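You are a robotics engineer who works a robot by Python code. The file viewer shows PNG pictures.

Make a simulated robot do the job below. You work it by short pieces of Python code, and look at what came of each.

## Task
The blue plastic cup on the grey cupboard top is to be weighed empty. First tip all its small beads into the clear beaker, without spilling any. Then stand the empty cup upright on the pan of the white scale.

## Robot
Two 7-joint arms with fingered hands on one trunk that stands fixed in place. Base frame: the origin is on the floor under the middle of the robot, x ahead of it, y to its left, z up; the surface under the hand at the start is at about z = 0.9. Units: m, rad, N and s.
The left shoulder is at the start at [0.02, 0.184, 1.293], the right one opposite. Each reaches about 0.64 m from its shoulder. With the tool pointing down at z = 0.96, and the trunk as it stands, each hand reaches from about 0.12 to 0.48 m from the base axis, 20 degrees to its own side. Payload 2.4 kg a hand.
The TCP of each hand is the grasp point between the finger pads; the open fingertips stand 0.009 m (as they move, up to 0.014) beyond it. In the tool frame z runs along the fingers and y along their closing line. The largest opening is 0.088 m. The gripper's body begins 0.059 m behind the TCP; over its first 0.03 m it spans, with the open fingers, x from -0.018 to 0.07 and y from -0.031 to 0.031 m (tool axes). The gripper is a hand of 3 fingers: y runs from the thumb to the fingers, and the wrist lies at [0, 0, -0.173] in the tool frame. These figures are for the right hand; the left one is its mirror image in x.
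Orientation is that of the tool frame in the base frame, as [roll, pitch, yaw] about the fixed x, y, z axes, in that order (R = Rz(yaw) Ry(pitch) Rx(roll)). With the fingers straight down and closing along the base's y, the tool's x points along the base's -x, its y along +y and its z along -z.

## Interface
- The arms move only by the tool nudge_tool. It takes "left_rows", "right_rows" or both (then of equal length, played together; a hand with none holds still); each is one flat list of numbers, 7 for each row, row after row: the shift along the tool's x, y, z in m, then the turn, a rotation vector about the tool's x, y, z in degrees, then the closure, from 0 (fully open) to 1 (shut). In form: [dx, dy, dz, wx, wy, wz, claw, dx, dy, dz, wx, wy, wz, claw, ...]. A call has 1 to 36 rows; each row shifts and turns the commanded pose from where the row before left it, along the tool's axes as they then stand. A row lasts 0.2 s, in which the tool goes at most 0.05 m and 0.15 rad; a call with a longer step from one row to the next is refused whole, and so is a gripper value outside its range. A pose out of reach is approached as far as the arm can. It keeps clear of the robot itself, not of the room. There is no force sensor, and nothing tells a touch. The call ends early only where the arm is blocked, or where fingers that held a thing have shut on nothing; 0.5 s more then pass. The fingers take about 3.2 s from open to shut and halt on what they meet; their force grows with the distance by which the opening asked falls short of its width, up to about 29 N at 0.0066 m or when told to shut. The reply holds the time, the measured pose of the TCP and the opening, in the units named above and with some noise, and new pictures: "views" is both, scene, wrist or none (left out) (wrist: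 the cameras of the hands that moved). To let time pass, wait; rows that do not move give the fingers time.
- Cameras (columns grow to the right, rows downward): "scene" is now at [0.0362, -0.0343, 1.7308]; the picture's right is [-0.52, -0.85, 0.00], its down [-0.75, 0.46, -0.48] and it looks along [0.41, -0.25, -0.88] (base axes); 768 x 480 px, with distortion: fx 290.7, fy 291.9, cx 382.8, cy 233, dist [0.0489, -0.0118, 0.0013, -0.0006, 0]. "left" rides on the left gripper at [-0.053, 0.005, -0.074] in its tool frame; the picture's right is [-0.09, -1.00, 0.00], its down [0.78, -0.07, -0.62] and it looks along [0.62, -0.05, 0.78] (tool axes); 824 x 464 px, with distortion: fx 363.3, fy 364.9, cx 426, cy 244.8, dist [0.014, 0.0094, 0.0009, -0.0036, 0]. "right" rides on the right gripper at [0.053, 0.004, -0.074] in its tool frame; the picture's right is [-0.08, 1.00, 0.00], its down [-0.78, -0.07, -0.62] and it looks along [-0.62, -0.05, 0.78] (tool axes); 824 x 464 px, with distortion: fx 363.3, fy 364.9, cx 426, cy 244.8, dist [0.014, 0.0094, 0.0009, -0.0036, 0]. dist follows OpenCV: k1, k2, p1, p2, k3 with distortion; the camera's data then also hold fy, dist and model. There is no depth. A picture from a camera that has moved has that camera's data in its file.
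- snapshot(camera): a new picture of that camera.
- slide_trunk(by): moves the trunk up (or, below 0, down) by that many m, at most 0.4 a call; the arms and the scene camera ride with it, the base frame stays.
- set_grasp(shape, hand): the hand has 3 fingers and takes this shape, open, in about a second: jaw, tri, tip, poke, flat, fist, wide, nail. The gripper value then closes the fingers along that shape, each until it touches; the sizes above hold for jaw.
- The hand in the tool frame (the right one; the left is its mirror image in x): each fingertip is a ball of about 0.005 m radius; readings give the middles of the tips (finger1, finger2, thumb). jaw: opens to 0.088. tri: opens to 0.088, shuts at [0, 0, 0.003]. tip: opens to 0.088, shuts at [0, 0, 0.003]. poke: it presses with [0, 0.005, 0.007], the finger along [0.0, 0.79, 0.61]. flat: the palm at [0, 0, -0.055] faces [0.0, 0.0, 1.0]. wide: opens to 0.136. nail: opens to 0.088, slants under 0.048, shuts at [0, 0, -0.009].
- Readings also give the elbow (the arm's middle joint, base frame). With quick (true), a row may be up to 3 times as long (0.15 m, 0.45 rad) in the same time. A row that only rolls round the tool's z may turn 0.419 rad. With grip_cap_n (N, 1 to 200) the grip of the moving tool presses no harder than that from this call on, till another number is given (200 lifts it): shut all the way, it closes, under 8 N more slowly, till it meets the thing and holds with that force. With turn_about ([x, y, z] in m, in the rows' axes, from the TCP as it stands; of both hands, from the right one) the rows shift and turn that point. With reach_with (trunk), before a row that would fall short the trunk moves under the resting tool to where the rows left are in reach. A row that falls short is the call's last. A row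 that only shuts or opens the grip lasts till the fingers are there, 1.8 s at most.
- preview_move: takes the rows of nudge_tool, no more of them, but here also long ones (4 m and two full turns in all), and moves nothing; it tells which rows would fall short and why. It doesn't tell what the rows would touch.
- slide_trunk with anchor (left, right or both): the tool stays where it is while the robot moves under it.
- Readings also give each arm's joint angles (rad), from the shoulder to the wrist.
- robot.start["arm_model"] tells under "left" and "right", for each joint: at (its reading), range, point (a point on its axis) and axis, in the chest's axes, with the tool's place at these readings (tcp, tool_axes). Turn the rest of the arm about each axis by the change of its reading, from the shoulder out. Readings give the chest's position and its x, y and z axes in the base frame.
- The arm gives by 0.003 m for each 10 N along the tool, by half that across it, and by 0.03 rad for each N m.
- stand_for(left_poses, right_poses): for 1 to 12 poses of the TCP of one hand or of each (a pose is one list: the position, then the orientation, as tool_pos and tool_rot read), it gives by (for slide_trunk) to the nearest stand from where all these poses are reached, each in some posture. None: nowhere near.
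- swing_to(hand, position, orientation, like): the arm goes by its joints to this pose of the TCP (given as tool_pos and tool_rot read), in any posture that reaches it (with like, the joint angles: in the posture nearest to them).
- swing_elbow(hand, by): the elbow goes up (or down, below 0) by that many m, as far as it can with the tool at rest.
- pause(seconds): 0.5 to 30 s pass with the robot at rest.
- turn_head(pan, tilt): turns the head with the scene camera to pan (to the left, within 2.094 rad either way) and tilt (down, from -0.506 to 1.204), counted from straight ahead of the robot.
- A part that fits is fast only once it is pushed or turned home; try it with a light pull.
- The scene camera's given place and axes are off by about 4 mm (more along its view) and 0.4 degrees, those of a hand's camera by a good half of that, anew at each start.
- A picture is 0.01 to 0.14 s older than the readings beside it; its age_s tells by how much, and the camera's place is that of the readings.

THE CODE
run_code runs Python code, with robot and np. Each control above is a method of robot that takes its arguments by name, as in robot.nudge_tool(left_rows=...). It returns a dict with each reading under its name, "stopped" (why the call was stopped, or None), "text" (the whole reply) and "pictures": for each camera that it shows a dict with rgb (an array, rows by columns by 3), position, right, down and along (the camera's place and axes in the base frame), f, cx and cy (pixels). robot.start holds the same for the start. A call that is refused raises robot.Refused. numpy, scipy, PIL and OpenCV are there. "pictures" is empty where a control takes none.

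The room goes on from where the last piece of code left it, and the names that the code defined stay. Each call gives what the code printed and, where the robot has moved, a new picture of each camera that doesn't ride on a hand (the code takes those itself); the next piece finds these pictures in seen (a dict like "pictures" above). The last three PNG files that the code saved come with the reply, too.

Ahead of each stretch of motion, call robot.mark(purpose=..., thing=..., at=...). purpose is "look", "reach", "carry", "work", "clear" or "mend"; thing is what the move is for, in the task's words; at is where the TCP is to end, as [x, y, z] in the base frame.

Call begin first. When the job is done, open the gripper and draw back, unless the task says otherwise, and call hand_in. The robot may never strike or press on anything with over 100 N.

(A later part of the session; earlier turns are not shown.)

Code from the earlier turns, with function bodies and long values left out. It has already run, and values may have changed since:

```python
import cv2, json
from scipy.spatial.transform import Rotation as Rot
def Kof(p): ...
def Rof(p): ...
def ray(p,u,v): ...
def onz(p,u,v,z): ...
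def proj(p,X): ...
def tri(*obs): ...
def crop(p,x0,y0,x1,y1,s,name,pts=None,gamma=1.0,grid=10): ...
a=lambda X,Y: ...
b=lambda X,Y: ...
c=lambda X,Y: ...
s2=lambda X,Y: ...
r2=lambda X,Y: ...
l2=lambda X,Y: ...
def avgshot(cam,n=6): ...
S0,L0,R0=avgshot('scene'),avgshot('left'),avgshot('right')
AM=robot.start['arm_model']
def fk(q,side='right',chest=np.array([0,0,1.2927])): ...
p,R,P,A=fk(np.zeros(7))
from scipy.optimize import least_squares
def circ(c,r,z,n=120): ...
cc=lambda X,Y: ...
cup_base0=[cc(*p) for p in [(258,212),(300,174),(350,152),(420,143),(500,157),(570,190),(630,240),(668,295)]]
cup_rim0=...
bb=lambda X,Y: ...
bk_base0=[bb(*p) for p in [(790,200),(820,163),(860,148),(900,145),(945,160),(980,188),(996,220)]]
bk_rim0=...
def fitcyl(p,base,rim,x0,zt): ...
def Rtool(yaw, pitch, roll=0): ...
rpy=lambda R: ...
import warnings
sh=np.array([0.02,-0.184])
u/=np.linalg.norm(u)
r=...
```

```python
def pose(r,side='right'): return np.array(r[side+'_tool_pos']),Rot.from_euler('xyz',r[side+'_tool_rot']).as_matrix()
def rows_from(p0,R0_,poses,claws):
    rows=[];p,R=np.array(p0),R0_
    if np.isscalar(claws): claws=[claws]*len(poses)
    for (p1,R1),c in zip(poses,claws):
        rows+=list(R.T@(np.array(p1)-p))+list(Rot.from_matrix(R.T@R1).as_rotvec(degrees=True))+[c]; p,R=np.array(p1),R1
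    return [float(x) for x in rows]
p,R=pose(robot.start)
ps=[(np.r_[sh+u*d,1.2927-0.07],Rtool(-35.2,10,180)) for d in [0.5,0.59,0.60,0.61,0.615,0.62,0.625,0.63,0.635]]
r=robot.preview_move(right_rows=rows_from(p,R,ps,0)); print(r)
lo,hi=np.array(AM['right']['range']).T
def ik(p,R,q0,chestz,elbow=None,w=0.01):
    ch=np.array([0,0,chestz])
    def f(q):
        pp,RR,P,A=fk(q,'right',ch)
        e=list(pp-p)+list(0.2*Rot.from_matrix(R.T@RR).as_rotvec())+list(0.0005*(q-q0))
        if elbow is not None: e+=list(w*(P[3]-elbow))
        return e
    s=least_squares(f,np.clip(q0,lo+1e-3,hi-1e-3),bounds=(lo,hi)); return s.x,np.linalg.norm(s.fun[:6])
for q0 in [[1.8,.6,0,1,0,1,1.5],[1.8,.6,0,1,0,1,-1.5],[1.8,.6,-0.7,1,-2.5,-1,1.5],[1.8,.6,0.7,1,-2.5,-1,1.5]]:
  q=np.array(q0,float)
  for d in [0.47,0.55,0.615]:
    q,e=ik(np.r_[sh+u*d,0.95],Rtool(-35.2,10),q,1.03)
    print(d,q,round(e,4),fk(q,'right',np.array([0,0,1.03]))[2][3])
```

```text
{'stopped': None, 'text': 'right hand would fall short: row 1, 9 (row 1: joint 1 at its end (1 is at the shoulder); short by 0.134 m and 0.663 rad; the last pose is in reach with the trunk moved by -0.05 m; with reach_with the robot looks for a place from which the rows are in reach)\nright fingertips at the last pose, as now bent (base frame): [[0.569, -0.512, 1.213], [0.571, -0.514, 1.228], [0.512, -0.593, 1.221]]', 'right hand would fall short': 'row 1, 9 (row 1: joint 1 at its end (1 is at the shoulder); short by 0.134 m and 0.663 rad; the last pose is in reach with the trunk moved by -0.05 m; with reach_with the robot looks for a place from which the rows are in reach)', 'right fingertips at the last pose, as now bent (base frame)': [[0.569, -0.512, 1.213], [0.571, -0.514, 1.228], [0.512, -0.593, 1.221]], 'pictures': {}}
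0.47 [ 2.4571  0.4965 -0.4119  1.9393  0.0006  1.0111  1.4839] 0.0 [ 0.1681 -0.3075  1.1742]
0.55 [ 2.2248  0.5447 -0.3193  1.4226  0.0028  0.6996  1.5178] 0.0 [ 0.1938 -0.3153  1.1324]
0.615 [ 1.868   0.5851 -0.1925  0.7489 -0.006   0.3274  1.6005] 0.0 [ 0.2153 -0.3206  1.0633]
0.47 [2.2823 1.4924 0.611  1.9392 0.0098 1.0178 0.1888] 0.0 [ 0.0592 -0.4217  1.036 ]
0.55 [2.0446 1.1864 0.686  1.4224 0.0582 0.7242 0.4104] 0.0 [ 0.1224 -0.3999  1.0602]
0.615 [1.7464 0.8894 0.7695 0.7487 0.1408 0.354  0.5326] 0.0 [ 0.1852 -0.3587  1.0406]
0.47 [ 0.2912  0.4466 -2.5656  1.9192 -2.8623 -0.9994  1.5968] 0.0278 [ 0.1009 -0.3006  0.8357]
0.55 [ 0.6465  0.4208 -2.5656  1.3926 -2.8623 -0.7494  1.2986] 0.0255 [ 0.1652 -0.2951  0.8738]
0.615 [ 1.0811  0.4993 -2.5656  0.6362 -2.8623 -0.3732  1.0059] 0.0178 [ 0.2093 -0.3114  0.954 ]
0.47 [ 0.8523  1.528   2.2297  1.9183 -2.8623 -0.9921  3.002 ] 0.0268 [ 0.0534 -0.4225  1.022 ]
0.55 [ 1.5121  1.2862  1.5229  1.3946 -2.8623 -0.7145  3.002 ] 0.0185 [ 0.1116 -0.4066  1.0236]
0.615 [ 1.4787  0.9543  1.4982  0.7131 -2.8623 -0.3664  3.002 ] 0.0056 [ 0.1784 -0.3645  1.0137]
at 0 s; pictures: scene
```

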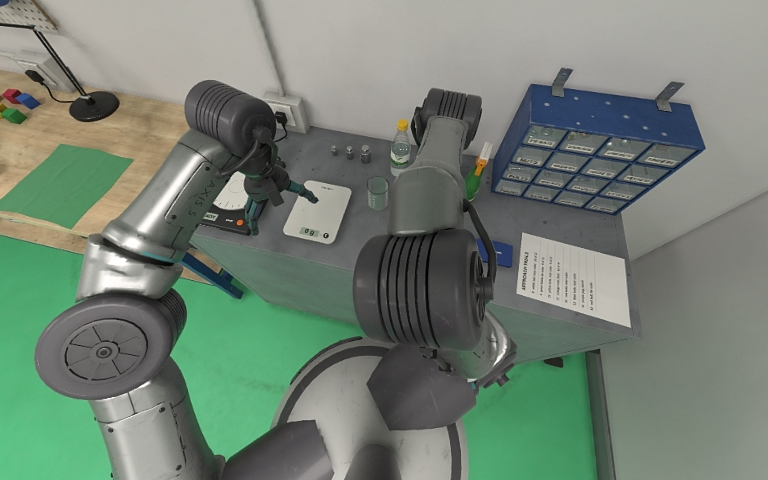

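```python
lft=np.array([-u[1],u[0]])
pre=np.r_[sh+u*0.51+lft*0.02,1.245]; Rpre=Rtool(-35.2,10)
qs=np.array(robot.start['right_joint angles'])
qpre,e=ik(pre,Rpre,np.array([2.3,.8,0,1.7,0,.85,1.1]),1.2927,elbow=np.array([0.14,-0.35,1.42]),w=0.003)
print(pre,qpre,e)
for s in np.linspace(0,1,11):
    p,R,P,A=fk(qs+(qpre-qs)*s); print(round(s,1),p,R[:,2],'wrist',P[5],'elbow',P[3])
print([onz(*s2(1062,247),z) for z in [1.15,1.2,1.25]])
```

```text
[ 0.448 -0.462  1.245] [ 2.5266  0.7317 -0.129   1.7166  0.1475  0.8234  0.9944] 7.863113954633375e-07
0.0 [ 0.2377 -0.259   1.3113] [-0.0007 -0.0005 -1.    ] wrist [ 0.2378 -0.2588  1.4844] elbow [ 0.0798 -0.1048  1.512 ]
0.1 [ 0.2864 -0.2295  1.3004] [ 0.1863  0.2519 -0.9497] wrist [ 0.2542 -0.2731  1.4648] elbow [ 0.0918 -0.13    1.516 ]
0.2 [ 0.3323 -0.206   1.3044] [ 0.3691  0.4622 -0.8064] wrist [ 0.2684 -0.2859  1.444 ] elbow [ 0.1035 -0.1557  1.5167]
0.3 [ 0.3747 -0.1951  1.3193] [ 0.544   0.5914 -0.5952] wrist [ 0.2806 -0.2975  1.4224] elbow [ 0.1144 -0.1817  1.5142]
0.4 [ 0.4125 -0.2016  1.339 ] [ 0.7044  0.615  -0.3544] wrist [ 0.2906 -0.308   1.4004] elbow [ 0.1242 -0.2077  1.5085]
0.5 [ 0.444  -0.2264  1.3561] [ 0.8399  0.5274 -0.128 ] wrist [ 0.2986 -0.3177  1.3784] elbow [ 0.1325 -0.2333  1.4998]
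0.6 [ 0.4669 -0.2673  1.364 ] [0.938  0.3439 0.0428] wrist [ 0.3045 -0.3269  1.3566] elbow [ 0.1391 -0.2583  1.4884]
0.7 [ 0.4794 -0.3189  1.3574] [0.987  0.0973 0.1278] wrist [ 0.3085 -0.3358  1.3353] elbow [ 0.1435 -0.2824  1.4745]
0.8 [ 0.4801 -0.3737  1.3342] [ 0.9793 -0.1674  0.1135] wrist [ 0.3105 -0.3448  1.3146] elbow [ 0.1457 -0.3053  1.4585]
0.9 [ 0.469  -0.4237  1.2954] [ 0.9153 -0.4028  0.0055] wrist [ 0.3106 -0.354   1.2945] elbow [ 0.1453 -0.3268  1.4407]
1.0 [ 0.448 -0.462  1.245] [ 0.8047 -0.5677 -0.1736] wrist [ 0.3087 -0.3638  1.275 ] elbow [ 0.1423 -0.3467  1.4215]
[array([ 0.3859, -0.7337,  1.15  ]), array([ 0.3558, -0.6734,  1.2   ]), array([ 0.3257, -0.6132,  1.25  ])]
at 0 s; pictures: none, as the robot has not moved
```

```python
robot.mark(purpose="reach",thing="blue plastic cup",at=[0.522,-0.539,0.948])
r=robot.swing_to(hand='right',position=[float(x) for x in pre],orientation=[float(x) for x in rpy(Rpre)],like=[float(x) for x in qpre])
print(r['text']); last=r
R1=avgshot('right'); S1=avgshot('scene')
crop(R1,0,0,824,464,2,'a.png',grid=20)
crop(S1,260,70,560,280,5,'b.png',grid=10)
```

```text
t: 4.0
left_tool_pos: [0.3243, -0.041, 1.343]
left_tool_rot: [-3.14, 0.0, -3.141]
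left_grip_width: 0.0879
left_shape: jaw
left_fingertips: [[-0.0073, 0.0493, 0.0028], [0.0076, 0.0492, 0.0027], [-0.0007, -0.0506, 0.003]]
left_joint angles: [2.253, -0.115, 1.47, 0.885, 2.22, 1.854, -0.51]
left_elbow: [0.204, 0.1308, 1.4396]
right_tool_pos: [0.4479, -0.4622, 1.245]
right_tool_rot: [-3.137, -1.393, -0.619]
right_grip_width: 0.088
right_shape: jaw
right_fingertips: [[0.0084, 0.049, 0.0046], [-0.0078, 0.0492, 0.0041], [-0.0008, -0.05, 0.0034]]
right_joint angles: [2.538, 0.735, -0.129, 1.723, 0.154, 0.82, 0.983]
right_elbow: [0.1386, -0.3456, 1.4226]
trunk travel left (down, up): [-0.506, 0.324]
chest position: [0.0007, -0.0006, 1.2928]
chest axes: [[1.0, 0.0, -0.0003], [0.0, 1.0, 0.0002], [0.0003, -0.0002, 1.0]]
head pan, tilt: [-0.55, 1.075]
at 4 s; pictures: scene, a.png, b.png
```

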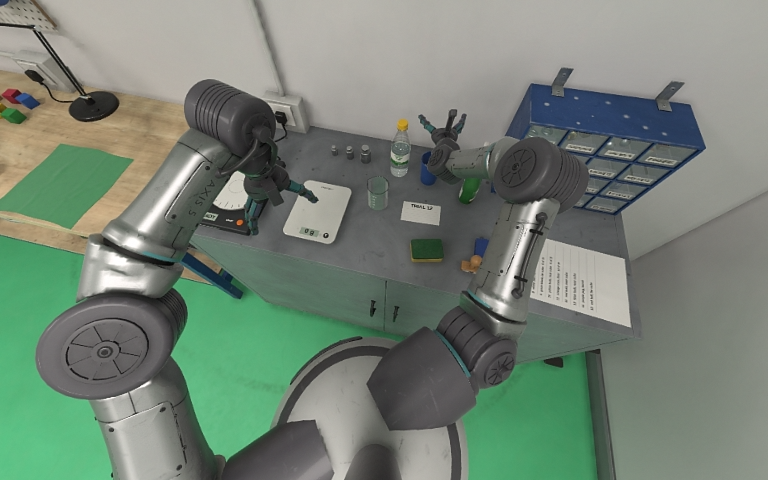

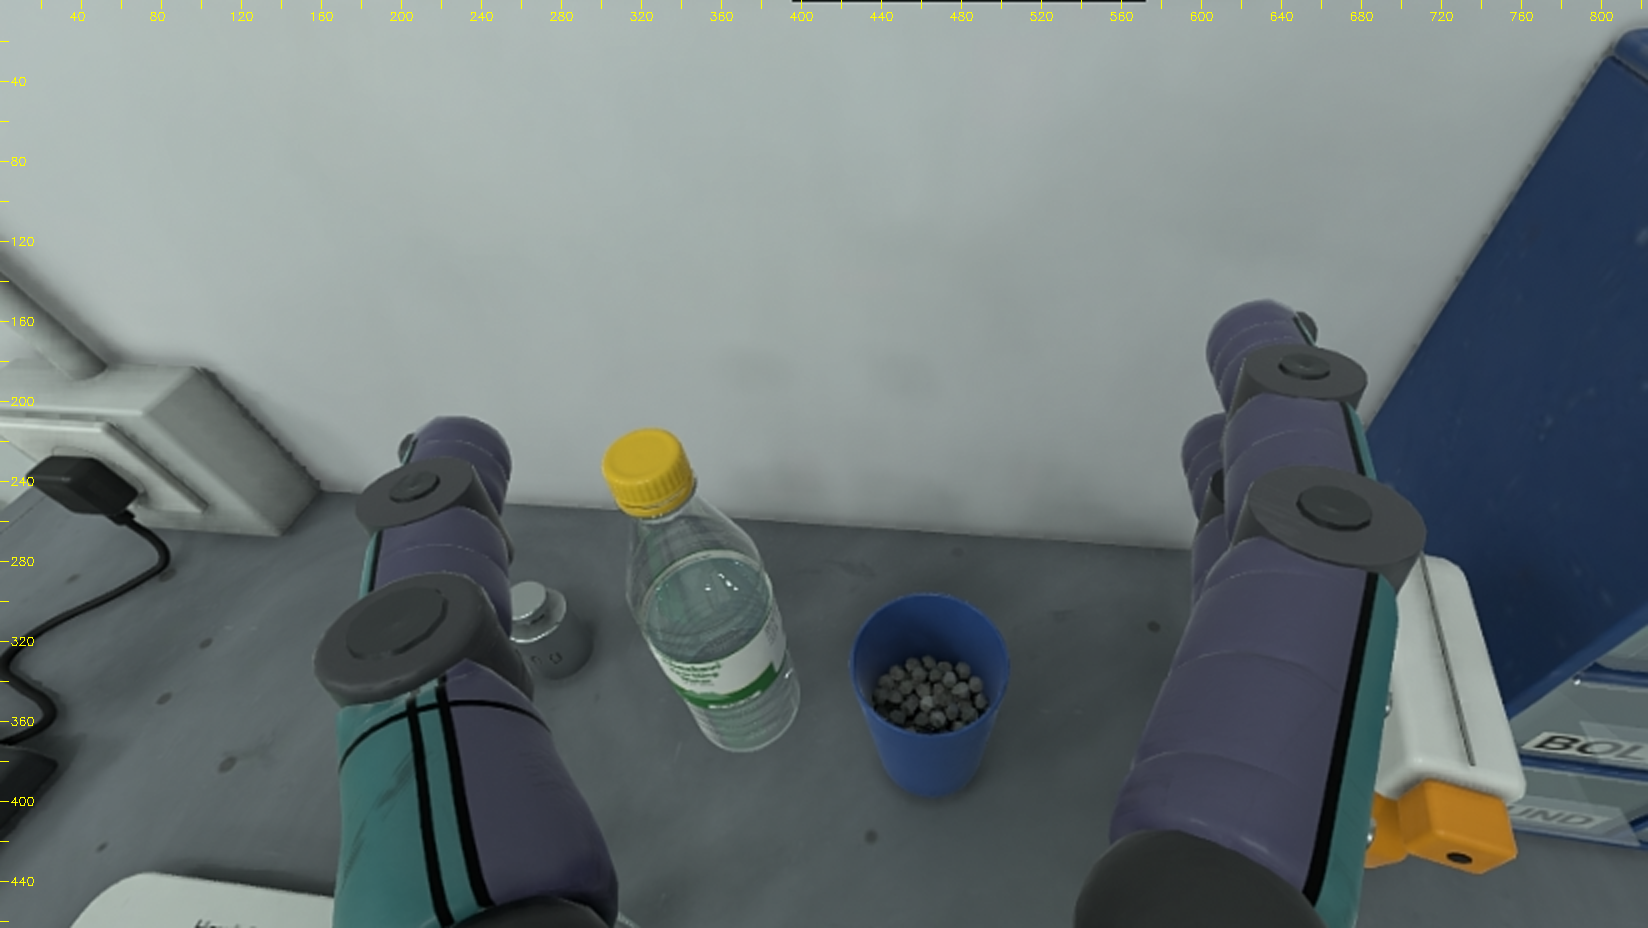

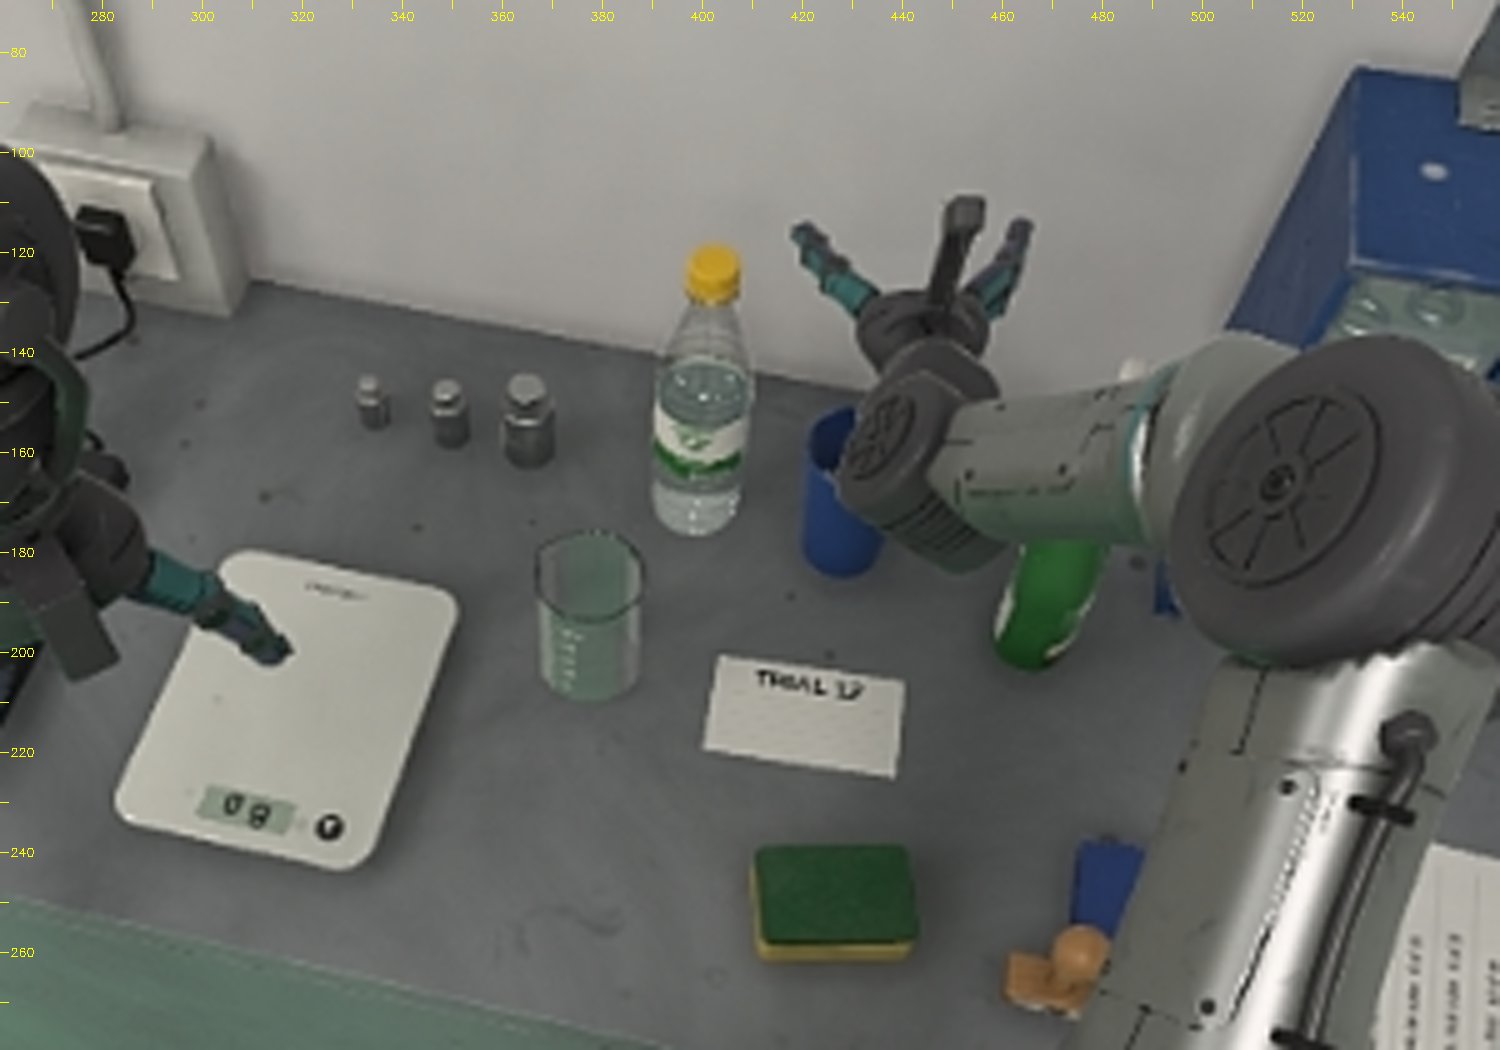

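```python
def spot(p,u,v,w=4):
    g=p['rgb'].astype(float).mean(2)
    for _ in range(3):
        x,y=int(round(u)),int(round(v)); P=g[y-w:y+w+1,x-w:x+w+1]
        bg=np.median(np.r_[P[0],P[-1],P[:,0],P[:,-1]]); W=np.clip(bg-P-0.3*(bg-P.min()),0,None)
        yy,xx=np.mgrid[y-w:y+w+1,x-w:x+w+1]; u,v=(W*xx).sum()/W.sum(),(W*yy).sum()/W.sum()
    return u,v
V={'R0':R0,'R1':R1,'S1':S1,'L0':L0}
sp=lambda n,u,v,w=4:(n,)+spot(V[n],u,v,w)
s5=lambda X,Y:('S1',260+X/5-.5,70+Y/5-.5)
s7=lambda X,Y:('S1',270+X/7-.5,105+Y/7-.5)
r3=lambda X,Y:('R0',X/3-.5,Y/3-.5)
rc=lambda X,Y:('R0',410+X/5-.5,160+Y/5-.5)
h2=lambda n,X,Y:(n,X/2-.5,Y/2-.5)
OBS={ 't_A':[sp('R0',303.5,218.5),sp('R1',435,417.7,6),sp('S1',417.7,188.3,3)],
 't_B':[sp('R0',434,293.5),sp('R1',113,382,7),sp('S1',343,175,3)],
 't_C':[sp('R0',477,319),sp('R1',82,349,6),sp('S1',312.5,168.5,3)],
 't_D':[sp('R0',171,223,5),sp('R1',576.5,313,6)],
 't_E':[sp('R0',296,188),sp('S1',425.3,200.3,1)],
 't_F':[sp('R0',490,341),sp('R1',102,321,5),sp('S1',296.7,158,3)],
 't_G':[sp('R0',507,314,3),sp('R1',51,423,4)],
 't_c1':[r3(863,364),s5(895,778),h2('L0',1543,41)],'t_c2':[r3(1112,517),s5(703,748)],'t_c3':[r3(1039,625),s5(720,654)],'t_c4':[r3(799,491),s5(906,681)],
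 't_cab':[r3(368,433),s5(1155,612)],
 't_p1':[h2('S1',1261,654),h2('L0',1431,638)],
 'hole':[sp('R0',104.5,230,5),sp('R1',729,428.5,8)],
 'cap':[('R0',293.5,376.5),h2('R1',643,455),s7(930,126)],
 'w1':[('R0',377.5,330.9),h2('R1',527,599),s7(667,298)],
 's_T':[s7(392,914),rc(616,222)],'s_sp':[s7(235,734),rc(641,526)],'s_d1':[s7(221,854),rc(759,389)],'s_d3':[s7(332,925),rc(699,242)],
 's_H':[rc(375,652),h2('R1',202,924),s7(360,575)],
 'stamp':[s5(1081,952),h2('L0',1421,347)],
}
pr,Rr=pose(last); pl,Rl=pose(last,'left')
KNOWN=[(s5(803,233),pr+Rr@np.array(last['right_fingertips'][2])),(s5(1022,229),pr+Rr@np.array(last['right_fingertips'][0])),(s5(277,650),pl+Rl@np.array(last['left_fingertips'][2]))]
def corr(p,e):
    q=dict(p);R=Rof(p); q['position']=np.array(p['position'])+R@e[:3]; R=R@Rot.from_rotvec(e[3:]).as_matrix(); q['right'],q['down'],q['along']=R.T; return q
def BA(extra=None,ex0=[]):
    names=list(OBS); X0=[tri(*[(V[n],a_,b_) for n,a_,b_ in OBS[k]])[0] for k in names]; vn=list(V)
    nv=len(vn)
    def unpack(x):
        E={'R':x[0:6],'L':x[6:12],'S':x[12:18]}; ev=x[20:20+6*nv].reshape(-1,6)
        W={n:corr(V[n],E[n[0]]+ev[i]) for i,n in enumerate(vn)}
        return E,ev,W,x[18],x[19],x[20+6*nv:20+6*nv+3*len(names)].reshape(-1,3),x[20+6*nv+3*len(names):]
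    def f(x):
        E,ev,W,zt,zs,X,ex=unpack(x); res=[]
        for k,s_ in [('R',.6),('L',.6),('S',1)]: res+=list(E[k]/(s_*np.array([.004,.004,.007,.007,.007,.007])))
        res+=list((ev/np.array([.0005]*3+[.0015]*3)).ravel())
        for n in vn:
            idx=[(i,o[1:]) for i,k in enumerate(names) for o in OBS[k] if o[0]==n]
            if idx: res+=list(((proj(W[n],X[[i for i,_ in idx]])-np.array([o for _,o in idx]))/0.5).ravel())
        for i,k in enumerate(names):
            if k[:2]=='t_': res.append((X[i,2]-zt)/.0004)
            if k[:2]=='s_': res.append((X[i,2]-zs)/.0004)
        for o,Xk in KNOWN: res+=list((proj(W[o[0]],Xk)[0]-o[1:])/1.5)
        if extra: res+=list(extra(W,zt,zs,ex))
        return np.array(res)
    s=least_squares(f,np.r_[np.zeros(18),.9,.92,np.zeros(6*nv),np.ravel(X0),ex0],loss='soft_l1',x_scale=0.01,max_nfev=40)
    E,ev,W,zt,zs,X,ex=unpack(s.x); sd=np.sqrt(np.diag(np.linalg.pinv(s.jac.T@s.jac)))
    print('cost',s.cost,len(s.fun),'max',np.abs(s.fun).max(),'zt',zt,sd[18],'zs',zs,sd[19]); print(E)
    if extra: print(ex,sd[-len(ex):])
    return E,W,zt,zs,dict(zip(names,X)),ex
E,W,zt,zs,PX,_=BA()
for k in PX: print(k,PX[k])
crop(R1,410,285,520,410,9,'a.png',gamma=0.7)
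```

```text
cost 2439.610815285979 170 max 765.522991974692 zt 0.8928074870120142 0.00571019387022447 zs 0.890838643087095 0.00974063052775036
{'R': array([ 0.0015,  0.0001,  0.0047, -0.0027, -0.0026,  0.0016]), 'L': array([-0.001 , -0.0009,  0.001 ,  0.0034, -0.0033, -0.0002]), 'S': array([ 0.0037, -0.0001,  0.0004,  0.0012, -0.0015,  0.0017])}
t_A [ 0.5054 -0.4817  0.893 ]
t_B [ 0.6626 -0.2614  0.9563]
t_C [ 0.7952 -0.1954  0.893 ]
t_D [ 0.4948 -0.6956  0.893 ]
t_E [ 0.5473 -0.5583  0.7164]
t_F [ 0.931  -0.1739  0.8531]
t_G [ 0.7694 -0.1395  0.8929]
t_c1 [ 0.3464 -0.4531  0.893 ]
t_c2 [ 0.4657 -0.3722  0.8332]
t_c3 [ 0.5339 -0.4305  0.8276]
t_c4 [ 0.5468 -0.6685  0.5866]
t_cab [ 0.3232 -0.5942  1.0012]
t_p1 [-0.1732 -0.6943  0.8937]
hole [ 0.3611 -0.5618  1.1108]
cap [ 0.6205 -0.4711  1.102 ]
w1 [ 0.7343 -0.3922  0.9426]
s_T [ 0.5136 -0.111   0.8907]
s_sp [ 0.6452 -0.0899  0.8907]
s_d1 [ 0.5855 -0.056   0.8908]
s_d3 [ 0.5233 -0.0839  0.8908]
s_H [ 0.6885 -0.182   0.8924]
stamp [ 0.1802 -0.4316  0.9671]
at 4 s; pictures: a.png
```

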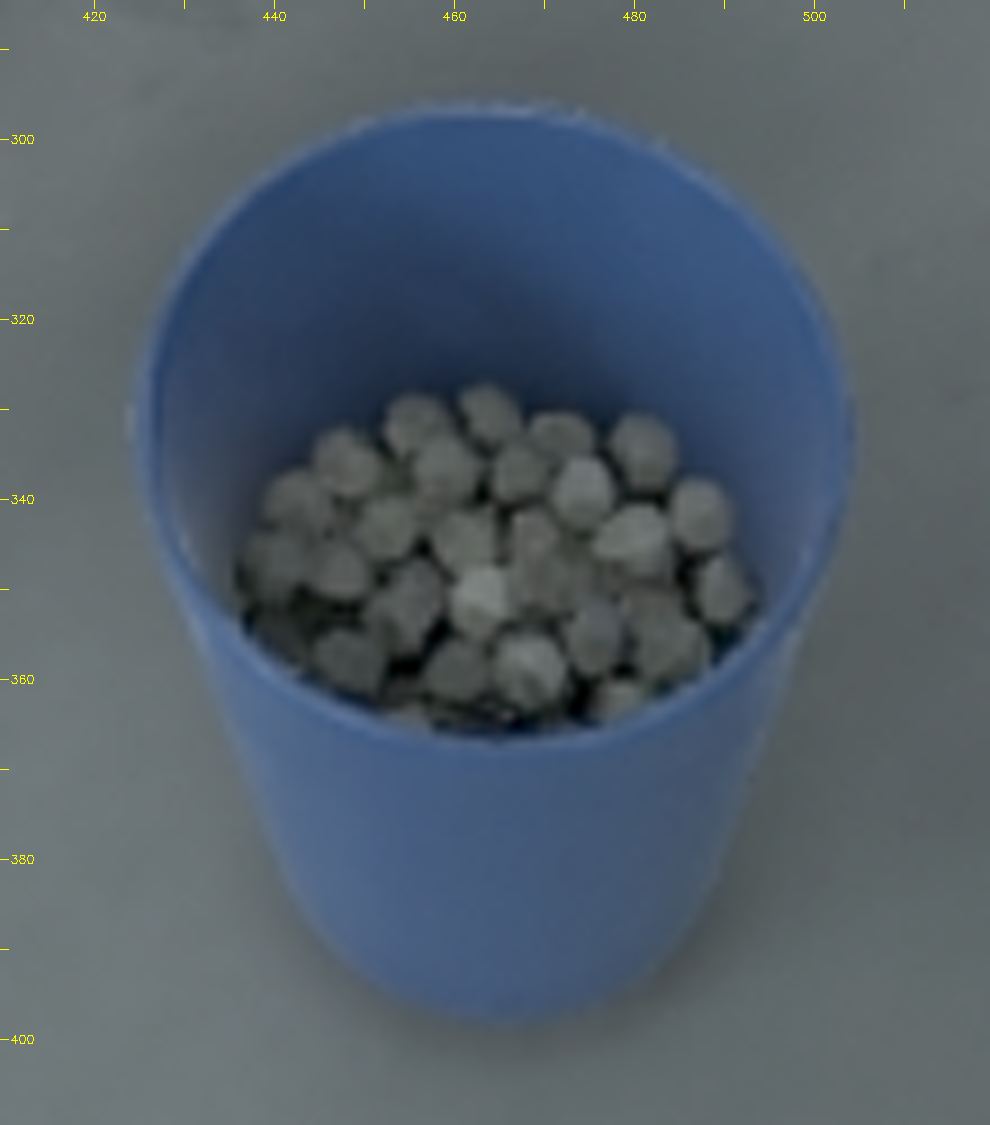

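```python
for k,o in OBS.items():
    if k[:2] in('t_','s_'): print(k,[(n,onz(V[n],a_,b_,.9 if k[0]=='t' else .915)[:2]) for n,a_,b_ in o])
for o,Xk in KNOWN: print(o,proj(V[o[0]],Xk))
```

```text
t_A [('R0', array([ 0.4993, -0.4798])), ('R1', array([ 0.5018, -0.4805])), ('S1', array([ 0.5068, -0.4698]))]
t_B [('R0', array([ 0.6881, -0.2828])), ('R1', array([ 0.7725, -0.2029])), ('S1', array([ 0.6978, -0.2705]))]
t_C [('R0', array([ 0.7692, -0.201 ])), ('R1', array([ 0.849 , -0.1743])), ('S1', array([ 0.7804, -0.1891]))]
t_D [('R0', array([ 0.4892, -0.6919])), ('R1', array([ 0.4911, -0.6934]))]
t_E [('R0', array([ 0.4443, -0.4743])), ('S1', array([ 0.4504, -0.461 ]))]
t_F [('R0', array([ 0.846 , -0.1719])), ('R1', array([ 0.8792, -0.1994])), ('S1', array([ 0.8609, -0.1586]))]
t_G [('R0', array([ 0.7601, -0.1397])), ('R1', array([ 0.7637, -0.1421]))]
t_c1 [('R0', array([ 0.3429, -0.4547])), ('S1', array([ 0.3486, -0.4408])), ('L0', array([ 0.345 , -0.4529]))]
t_c2 [('R0', array([ 0.426 , -0.3581])), ('S1', array([ 0.4338, -0.3457]))]
t_c3 [('R0', array([ 0.4843, -0.4076])), ('S1', array([ 0.4909, -0.397 ]))]
t_c4 [('R0', array([ 0.4001, -0.5049])), ('S1', array([ 0.406 , -0.4928]))]
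t_cab [('R0', array([ 0.357, -0.688])), ('S1', array([ 0.3615, -0.6747]))]
t_p1 [('S1', array([-0.1722, -0.6894])), ('L0', array([-0.1758, -0.7011]))]
s_T [('S1', array([ 0.5008, -0.1062])), ('R0', array([ 0.4922, -0.1183]))]
s_sp [('S1', array([ 0.6264, -0.0857])), ('R0', array([ 0.6173, -0.0978]))]
s_d1 [('S1', array([ 0.5697, -0.0534])), ('R0', array([ 0.5605, -0.0656]))]
s_d3 [('S1', array([ 0.5099, -0.0808])), ('R0', array([ 0.5017, -0.0922]))]
s_H [('R0', array([ 0.6712, -0.1889])), ('R1', array([ 0.6728, -0.1929])), ('S1', array([ 0.6803, -0.1769]))]
('S1', 420.1, 116.1) [[424.3134 116.4286]]
('S1', 463.9, 115.3) [[466.7988 114.1255]]
('S1', 314.9, 199.5) [[319.9926 197.702 ]]
at 4 s; pictures: none, as the robot has not moved
```

```python
OBS['t_B']=[sp('R0',434,293.5),sp('S1',343,175,3)]
OBS['t_C']=[sp('R0',477,319),sp('R1',113,382,7),sp('S1',312.5,168.5,3)]
OBS['t_F']=[sp('R0',490,341),sp('R1',82,349,6),sp('S1',296.7,158,3)]
def BA(extra=None,ex0=[]):
    names=list(OBS); vn=list(V); nv=len(vn)
    X0=[onz(V[OBS[k][0][0]],*OBS[k][0][1:],.895 if k[0]=='t' else .912) if k[:2] in('t_','s_') else tri(*[(V[n],a_,b_) for n,a_,b_ in OBS[k]])[0] for k in names]
    def unpack(x):
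        E={'R':x[0:6],'L':x[6:12],'S':x[12:18]}; ev=x[20:20+6*nv].reshape(-1,6)
        W={n:corr(V[n],E[n[0]]+ev[i]) for i,n in enumerate(vn)}
        return E,ev,W,x[18],x[19],x[20+6*nv:20+6*nv+3*len(names)].reshape(-1,3),x[20+6*nv+3*len(names):]
    def f(x):
        E,ev,W,zt,zs,X,ex=unpack(x); res=[]
        for k,s_ in [('R',.6),('L',.6),('S',1)]: res+=list(E[k]/(s_*np.array([.004,.004,.007,.007,.007,.007])))
        res+=list((ev/np.array([.0005]*3+[.0015]*3)).ravel())
        for n in vn:
            idx=[(i,o[1:]) for i,k in enumerate(names) for o in OBS[k] if o[0]==n]
            if idx: res+=list(((proj(W[n],X[[i for i,_ in idx]])-np.array([o for _,o in idx]))/0.5).ravel())
        for i,k in enumerate(names):
            if k[:2]=='t_': res.append((X[i,2]-zt)/.0004)
            if k[:2]=='s_': res.append((X[i,2]-zs)/.0004)
        for o,Xk in KNOWN: res+=list((proj(W[o[0]],Xk)[0]-o[1:])/1.5)
        if extra: res+=list(extra(W,zt,zs,ex))
        return np.array(res)
    s=least_squares(f,np.r_[np.zeros(18),.895,.912,np.zeros(6*nv),np.ravel(X0),ex0],x_scale=0.01,max_nfev=15)
    E,ev,W,zt,zs,X,ex=unpack(s.x); sd=np.sqrt(np.diag(np.linalg.pinv(s.jac.T@s.jac)))
    print('cost',s.cost,len(s.fun),'max',np.abs(s.fun).max(),np.abs(s.fun).argmax(),'zt',zt,sd[18],'zs',zs,sd[19]); print(E)
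    if extra: print(ex,'\n',sd[-len(ex):])
    return E,W,zt,zs,dict(zip(names,X)),ex
c9=lambda X,Y:(410+X/9-.5,285+Y/9-.5)
CIR={'cb':{'R0':cup_base0,'R1':[c9(*p) for p in [(325,930),(380,982),(440,1013),(505,1024),(570,1013),(630,982),(685,928)]]},
     'cr':{'R1':[c9(*p) for p in [(490,101),(370,120),(260,185),(175,285),(133,420),(160,555),(240,660),(350,728),(500,754),(640,728),(750,660),(830,550),(857,425),(820,290),(730,185),(610,118)]]},
     'bb':{'R0':bk_base0,'S1':[s7(*p)[1:] for p in [(695,712),(720,733),(757,742),(795,733),(818,712)]]},
     'br':{'R0':bk_rim0,'S1':[s7(*p)[1:] for p in [(680,560),(695,600),(725,620),(760,627),(800,615),(825,590),(832,562),(820,530),(795,508),(760,498)]]}}
def extra(W,zt,zs,x):
    res=[]
    for key,c_,r_,z_ in [('cb',x[0:2],x[2],zt),('cr',x[0:2],x[3],x[4]),('bb',x[5:7],x[7],zt+0.001),('br',x[5:7],x[8],x[9])]:
        for n,pts in CIR[key].items():
            p=W[n]; nn=cv2.undistortPoints(np.array([pts],float),Kof(p),np.array(p['dist'],float)).reshape(-1,2)
            d=np.c_[nn,np.ones(len(nn))]@Rof(p).T; t=(z_-p['position'][2])/d[:,2]; X=p['position']+d*t[:,None]
            res+=list((np.linalg.norm(X[:,:2]-c_,axis=1)-r_)/(0.0003+0.6*t/p['f']))
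    return res
E,W,zt,zs,PX,ex=BA(extra,[.52,-.54,.028,.036,.995,.53,-.33,.035,.035,.99])
for k in PX: print(k,PX[k])
```

```text
cost 14.414717596965271 232 max 1.2915440402580889 16 zt 0.8962148029793178 0.0031788554153730744 zs 0.9097658628345396 0.0033593796078186812
{'R': array([ 0.0014, -0.0001,  0.0017, -0.0016, -0.0024,  0.0025]), 'L': array([-0.0007, -0.0003, -0.0008, -0.0009, -0.0001, -0.0007]), 'S': array([ 0.0029, -0.0029,  0.0013, -0.0016,  0.009 , -0.0017])}
[ 0.521  -0.5373  0.0284  0.0373  0.9966  0.5302 -0.3309  0.0353  0.035   0.9897] 
 [0.0024 0.0016 0.001  0.0004 0.0038 0.0026 0.001  0.0011 0.0004 0.0033]
t_A [ 0.5029 -0.4811  0.8962]
t_B [ 0.6938 -0.2834  0.8962]
t_C [ 0.7763 -0.2011  0.8962]
t_D [ 0.492  -0.6945  0.8962]
t_E [ 0.4472 -0.4752  0.8962]
t_F [ 0.8542 -0.1719  0.8962]
t_G [ 0.7677 -0.1395  0.8962]
t_c1 [ 0.3452 -0.4551  0.8962]
t_c2 [ 0.4294 -0.3583  0.8962]
t_c3 [ 0.4877 -0.4086  0.8962]
t_c4 [ 0.4026 -0.506   0.8962]
t_cab [ 0.3586 -0.69    0.8962]
t_p1 [-0.1805 -0.7064  0.8962]
hole [ 0.3586 -0.5616  1.1122]
cap [ 0.6112 -0.4692  1.1107]
w1 [ 0.719  -0.3916  0.9561]
s_T [ 0.4977 -0.117   0.9098]
s_sp [ 0.624  -0.0968  0.9098]
s_d1 [ 0.5668 -0.0641  0.9098]
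s_d3 [ 0.5072 -0.0909  0.9098]
s_H [ 0.6775 -0.1896  0.9097]
stamp [ 0.1747 -0.4446  0.9592]
at 4 s; pictures: none, as the robot has not moved
```

```python
robot.mark(purpose="reach",thing="blue plastic cup",at=[0.524,-0.539,0.945])
r=robot.slide_trunk(by=-0.25); print(r['text']); last=r
R2=avgshot('right'); S2=avgshot('scene')
def model_pts():
    return np.r_[circ(ex[0:2],ex[2],zt,60),circ(ex[0:2],ex[3],ex[4],60),circ(ex[5:7],ex[7],zt,40),circ(ex[5:7],ex[8],ex[9],40),np.array(list(PX.values()))]
crop(R2,0,0,824,464,2,'a.png',grid=20,pts=proj(corr(R2,E['R']),model_pts()))
crop(S2,230,40,530,250,5,'b.png',grid=10,pts=proj(corr(S2,E['S']),model_pts()))
```

```text
t: 7.6
left_tool_pos: [0.3225, -0.0396, 1.0927]
left_tool_rot: [-3.14, 0.0, -3.141]
left_grip_width: 0.0879
left_shape: jaw
left_fingertips: [[-0.0073, 0.0493, 0.0028], [0.0076, 0.0492, 0.0027], [-0.0007, -0.0506, 0.003]]
left_joint angles: [2.255, -0.113, 1.471, 0.888, 2.22, 1.855, -0.508]
left_elbow: [0.2027, 0.1312, 1.1882]
right_tool_pos: [0.4485, -0.4632, 0.9964]
right_tool_rot: [-3.141, -1.392, -0.615]
right_grip_width: 0.088
right_shape: jaw
right_fingertips: [[0.0084, 0.049, 0.0046], [-0.0078, 0.0492, 0.0041], [-0.0008, -0.05, 0.0034]]
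right_joint angles: [2.536, 0.74, -0.124, 1.717, 0.157, 0.817, 0.974]
right_elbow: [0.142, -0.3498, 1.1702]
trunk travel left (down, up): [-0.256, 0.574]
chest position: [-0.0004, -0.0006, 1.0421]
chest axes: [[1.0, 0.0, -0.0003], [0.0, 1.0, 0.0002], [0.0003, -0.0002, 1.0]]
head pan, tilt: [-0.55, 1.075]
at 8 s; pictures: scene, a.png, b.png
```

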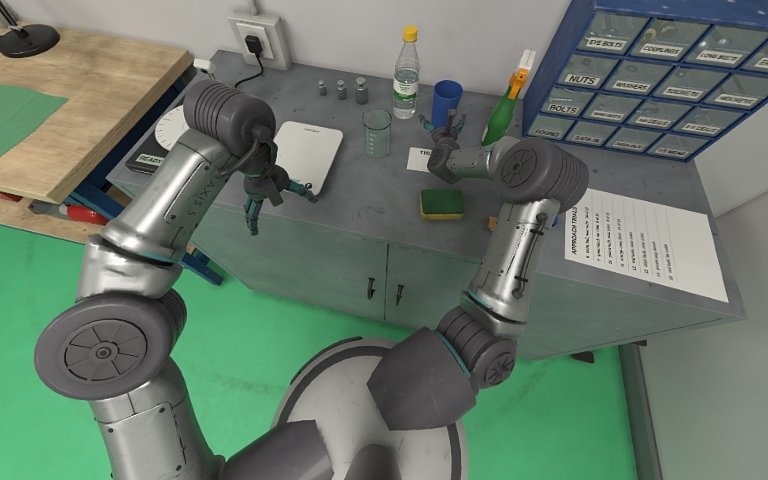

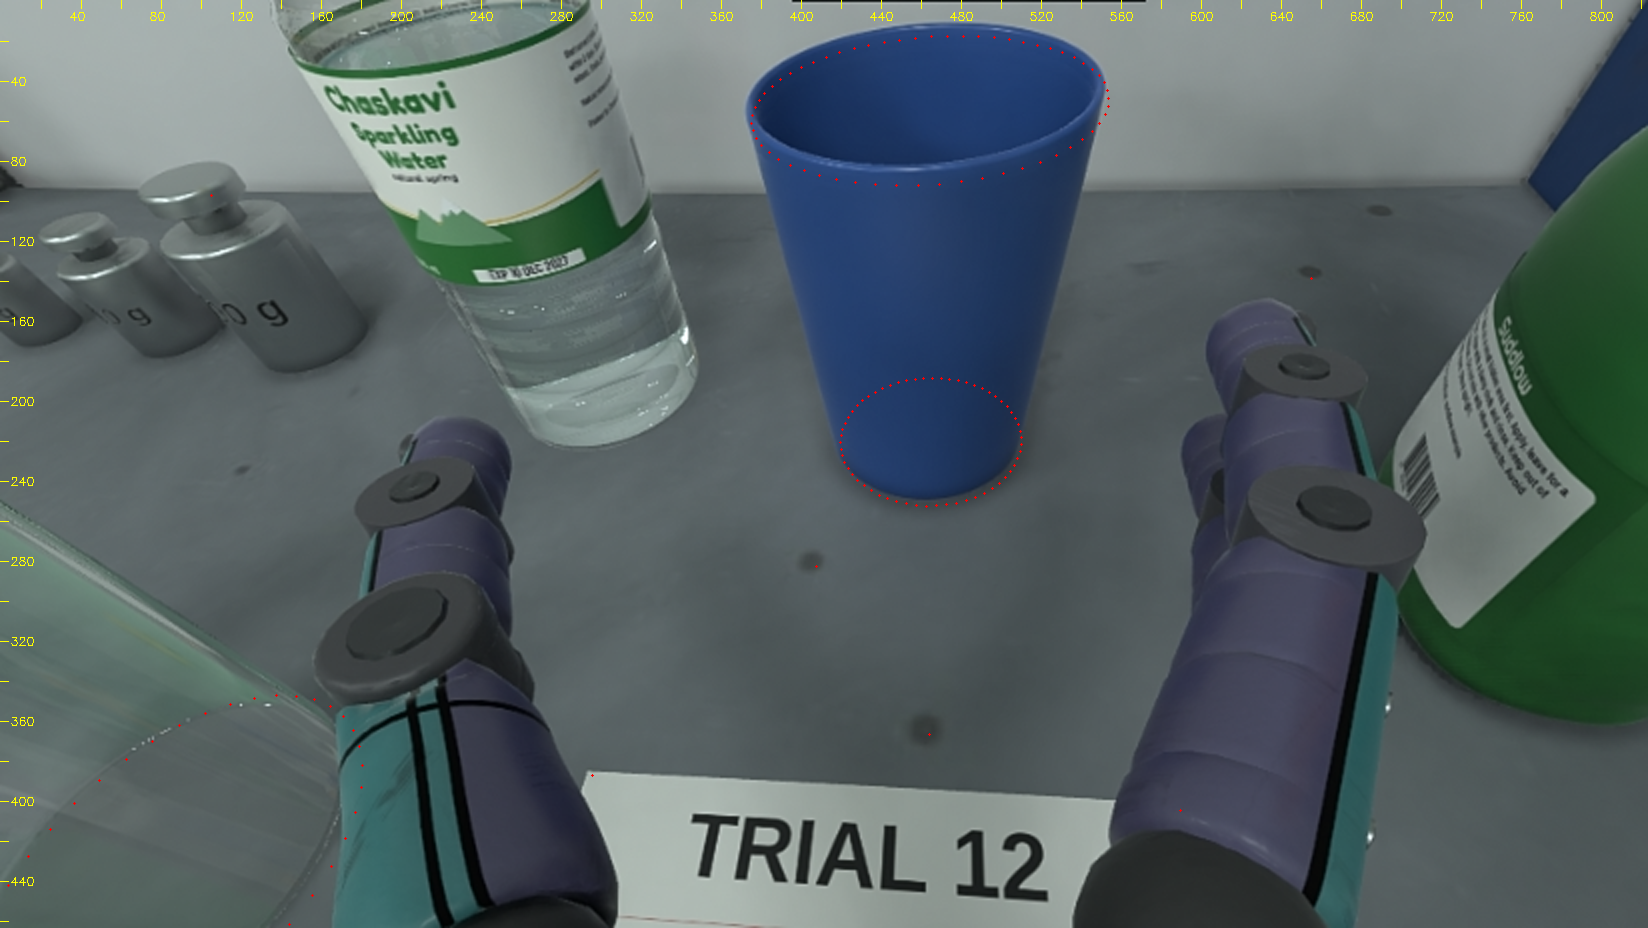

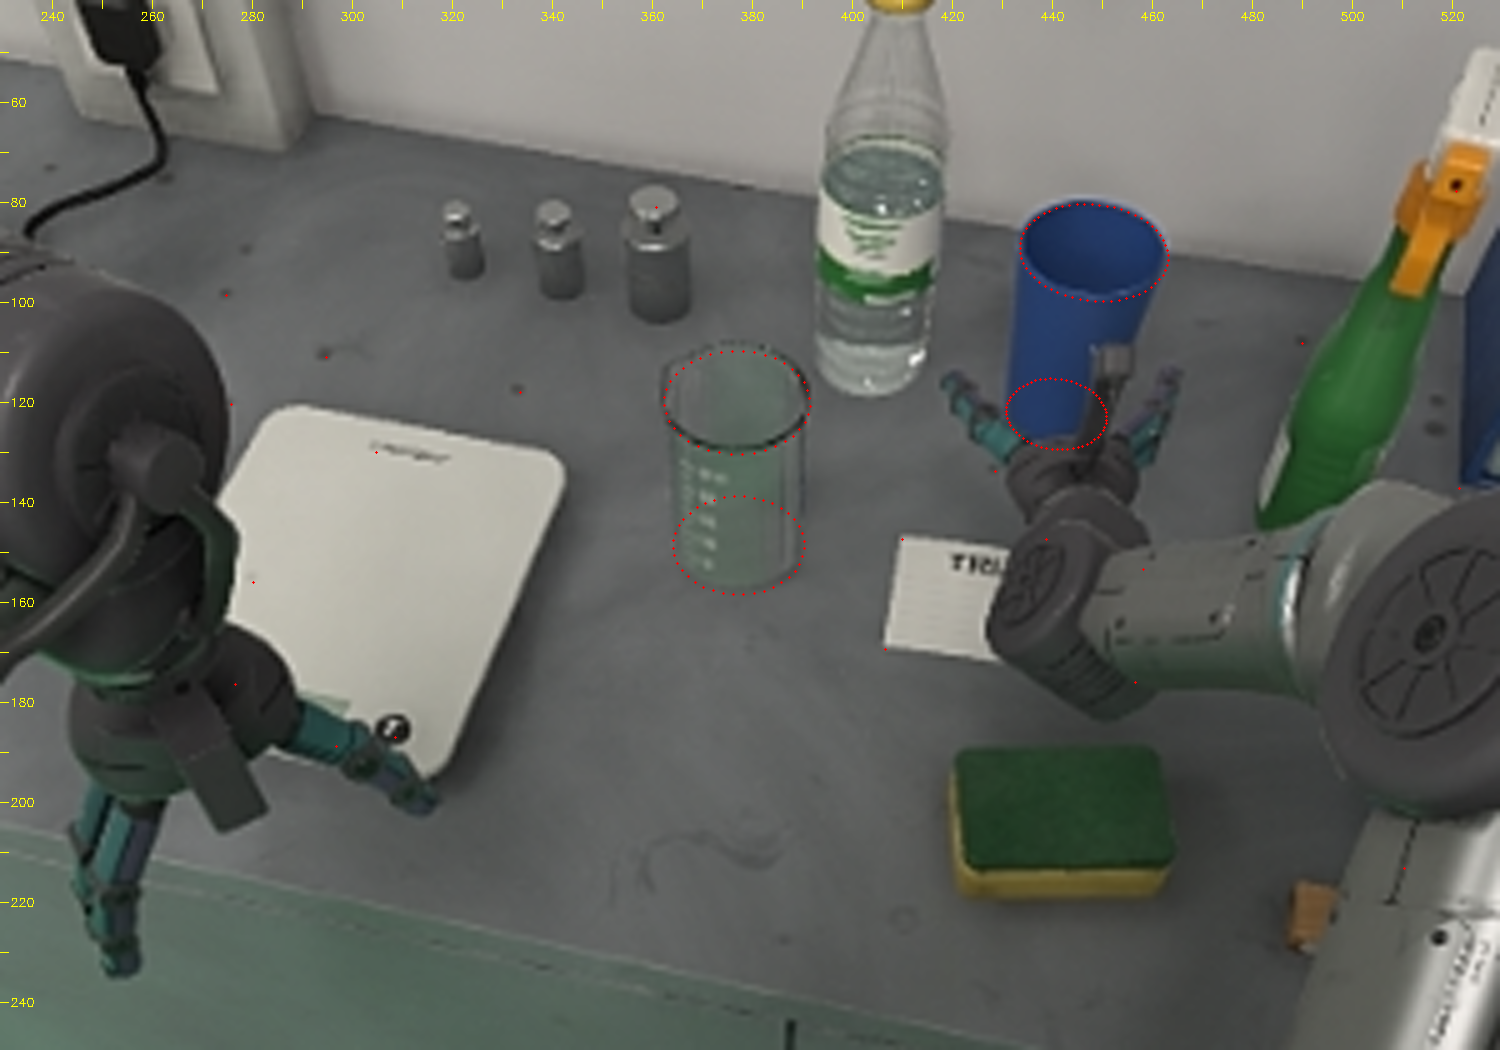

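```python
V['R2']=R2;V['S2']=S2
t5=lambda X,Y:('S2',230+X/5-.5,40+Y/5-.5)
OBS['t_A'].append(sp('R2',405,280.5,9)); OBS['t_E'].append(sp('R2',462,364.5,12)); OBS['t_D']+= [sp('R2',654,135.5,8),sp(*t5(1301,341),3)]
OBS['t_c3']+=[h2('R2',587,771),t5(898,534)]; OBS['t_c2'].append(t5(881,646))
OBS['t_B'].append(sp(*t5(517,389),3)); OBS['t_C'].append(sp(*t5(324,354),3)); OBS['t_F'].append(sp(*t5(225,293),3))
OBS['s_T'].append(t5(393,729)); OBS['s_H'].append(t5(372,446)); OBS['hole'].append(t5(1456,185)); OBS['w1']+=[t5(653,200),h2('R2',189,181)]
CIR['cr']['R2']=[h2('R2',*p)[1:] for p in [(746,108),(770,70),(830,42),(900,27),(960,23),(1030,32),(1085,55),(1106,82)]]
CIR['cb']['R2']=[h2('R2',*p)[1:] for p in [(850,470),(885,492),(927,500),(970,492),(1005,470)]]
CIR['br']['S2']=[t5(*p)[1:] for p in [(663,400),(672,424),(700,443),(735,449),(770,444),(797,425),(808,397),(798,368),(772,349),(738,342)]]
near=[h2('R2',*p)[1:] for p in [(780,146),(830,163),(900,169),(970,163),(1040,143),(1085,117)]]
_extra=extra
def extra(W,zt,zs,x):
    return _extra(W,zt,zs,x)+[(np.linalg.norm(onz(W['R2'],*q,x[4]+0.0005)[:2]-x[:2])-x[3]+0.0008)/0.0008 for q in near]
E,W,zt,zs,PX,ex=BA(extra,ex)
for k in ['hole','cap','s_T','stamp']: print(k,PX[k])
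crop(S2,350,95,405,165,14,'b.png',grid=10,pts=proj(W['S2'],model_pts()))
crop(R0,360,200,430,290,12,'c.png',grid=10,pts=proj(W['R0'],model_pts()))
crop(R2,0,0,824,464,2,'a.png',grid=20,pts=proj(W['R2'],model_pts()))
print('scale corners',[onz(W['R0'],*r2(X,Y)[1:],zs) for X,Y in [(1063,362),(868,535),(1000,622),(1197,481)]])
```

```text
cost 27.954734147614747 303 max 1.906812882103054 108 zt 0.8994718798510459 0.00226191587523039 zs 0.913842611429699 0.0025425224414471906
{'R': array([ 0.0011, -0.0003,  0.0013, -0.0042, -0.0016,  0.0034]), 'L': array([-0.0001,  0.    , -0.0004, -0.0004,  0.0002,  0.    ]), 'S': array([ 0.0042, -0.0014,  0.0039,  0.0004,  0.0084, -0.0014])}
[ 0.52   -0.5356  0.0283  0.0371  0.9991  0.5284 -0.3303  0.0346  0.035   0.9934] 
 [0.0018 0.001  0.0004 0.0002 0.0021 0.0022 0.0009 0.001  0.0003 0.0025]
hole [ 0.3586 -0.5607  1.1131]
cap [ 0.6094 -0.4681  1.1129]
s_T [ 0.4965 -0.1181  0.9139]
stamp [ 0.1754 -0.4435  0.9615]
scale corners [array([ 0.4556, -0.124 ,  0.9138]), array([ 0.6112, -0.2784,  0.9138]), array([ 0.7354, -0.1592,  0.9138]), array([ 0.5761, -0.0042,  0.9138])]
at 8 s; pictures: b.png, c.png, a.png
```

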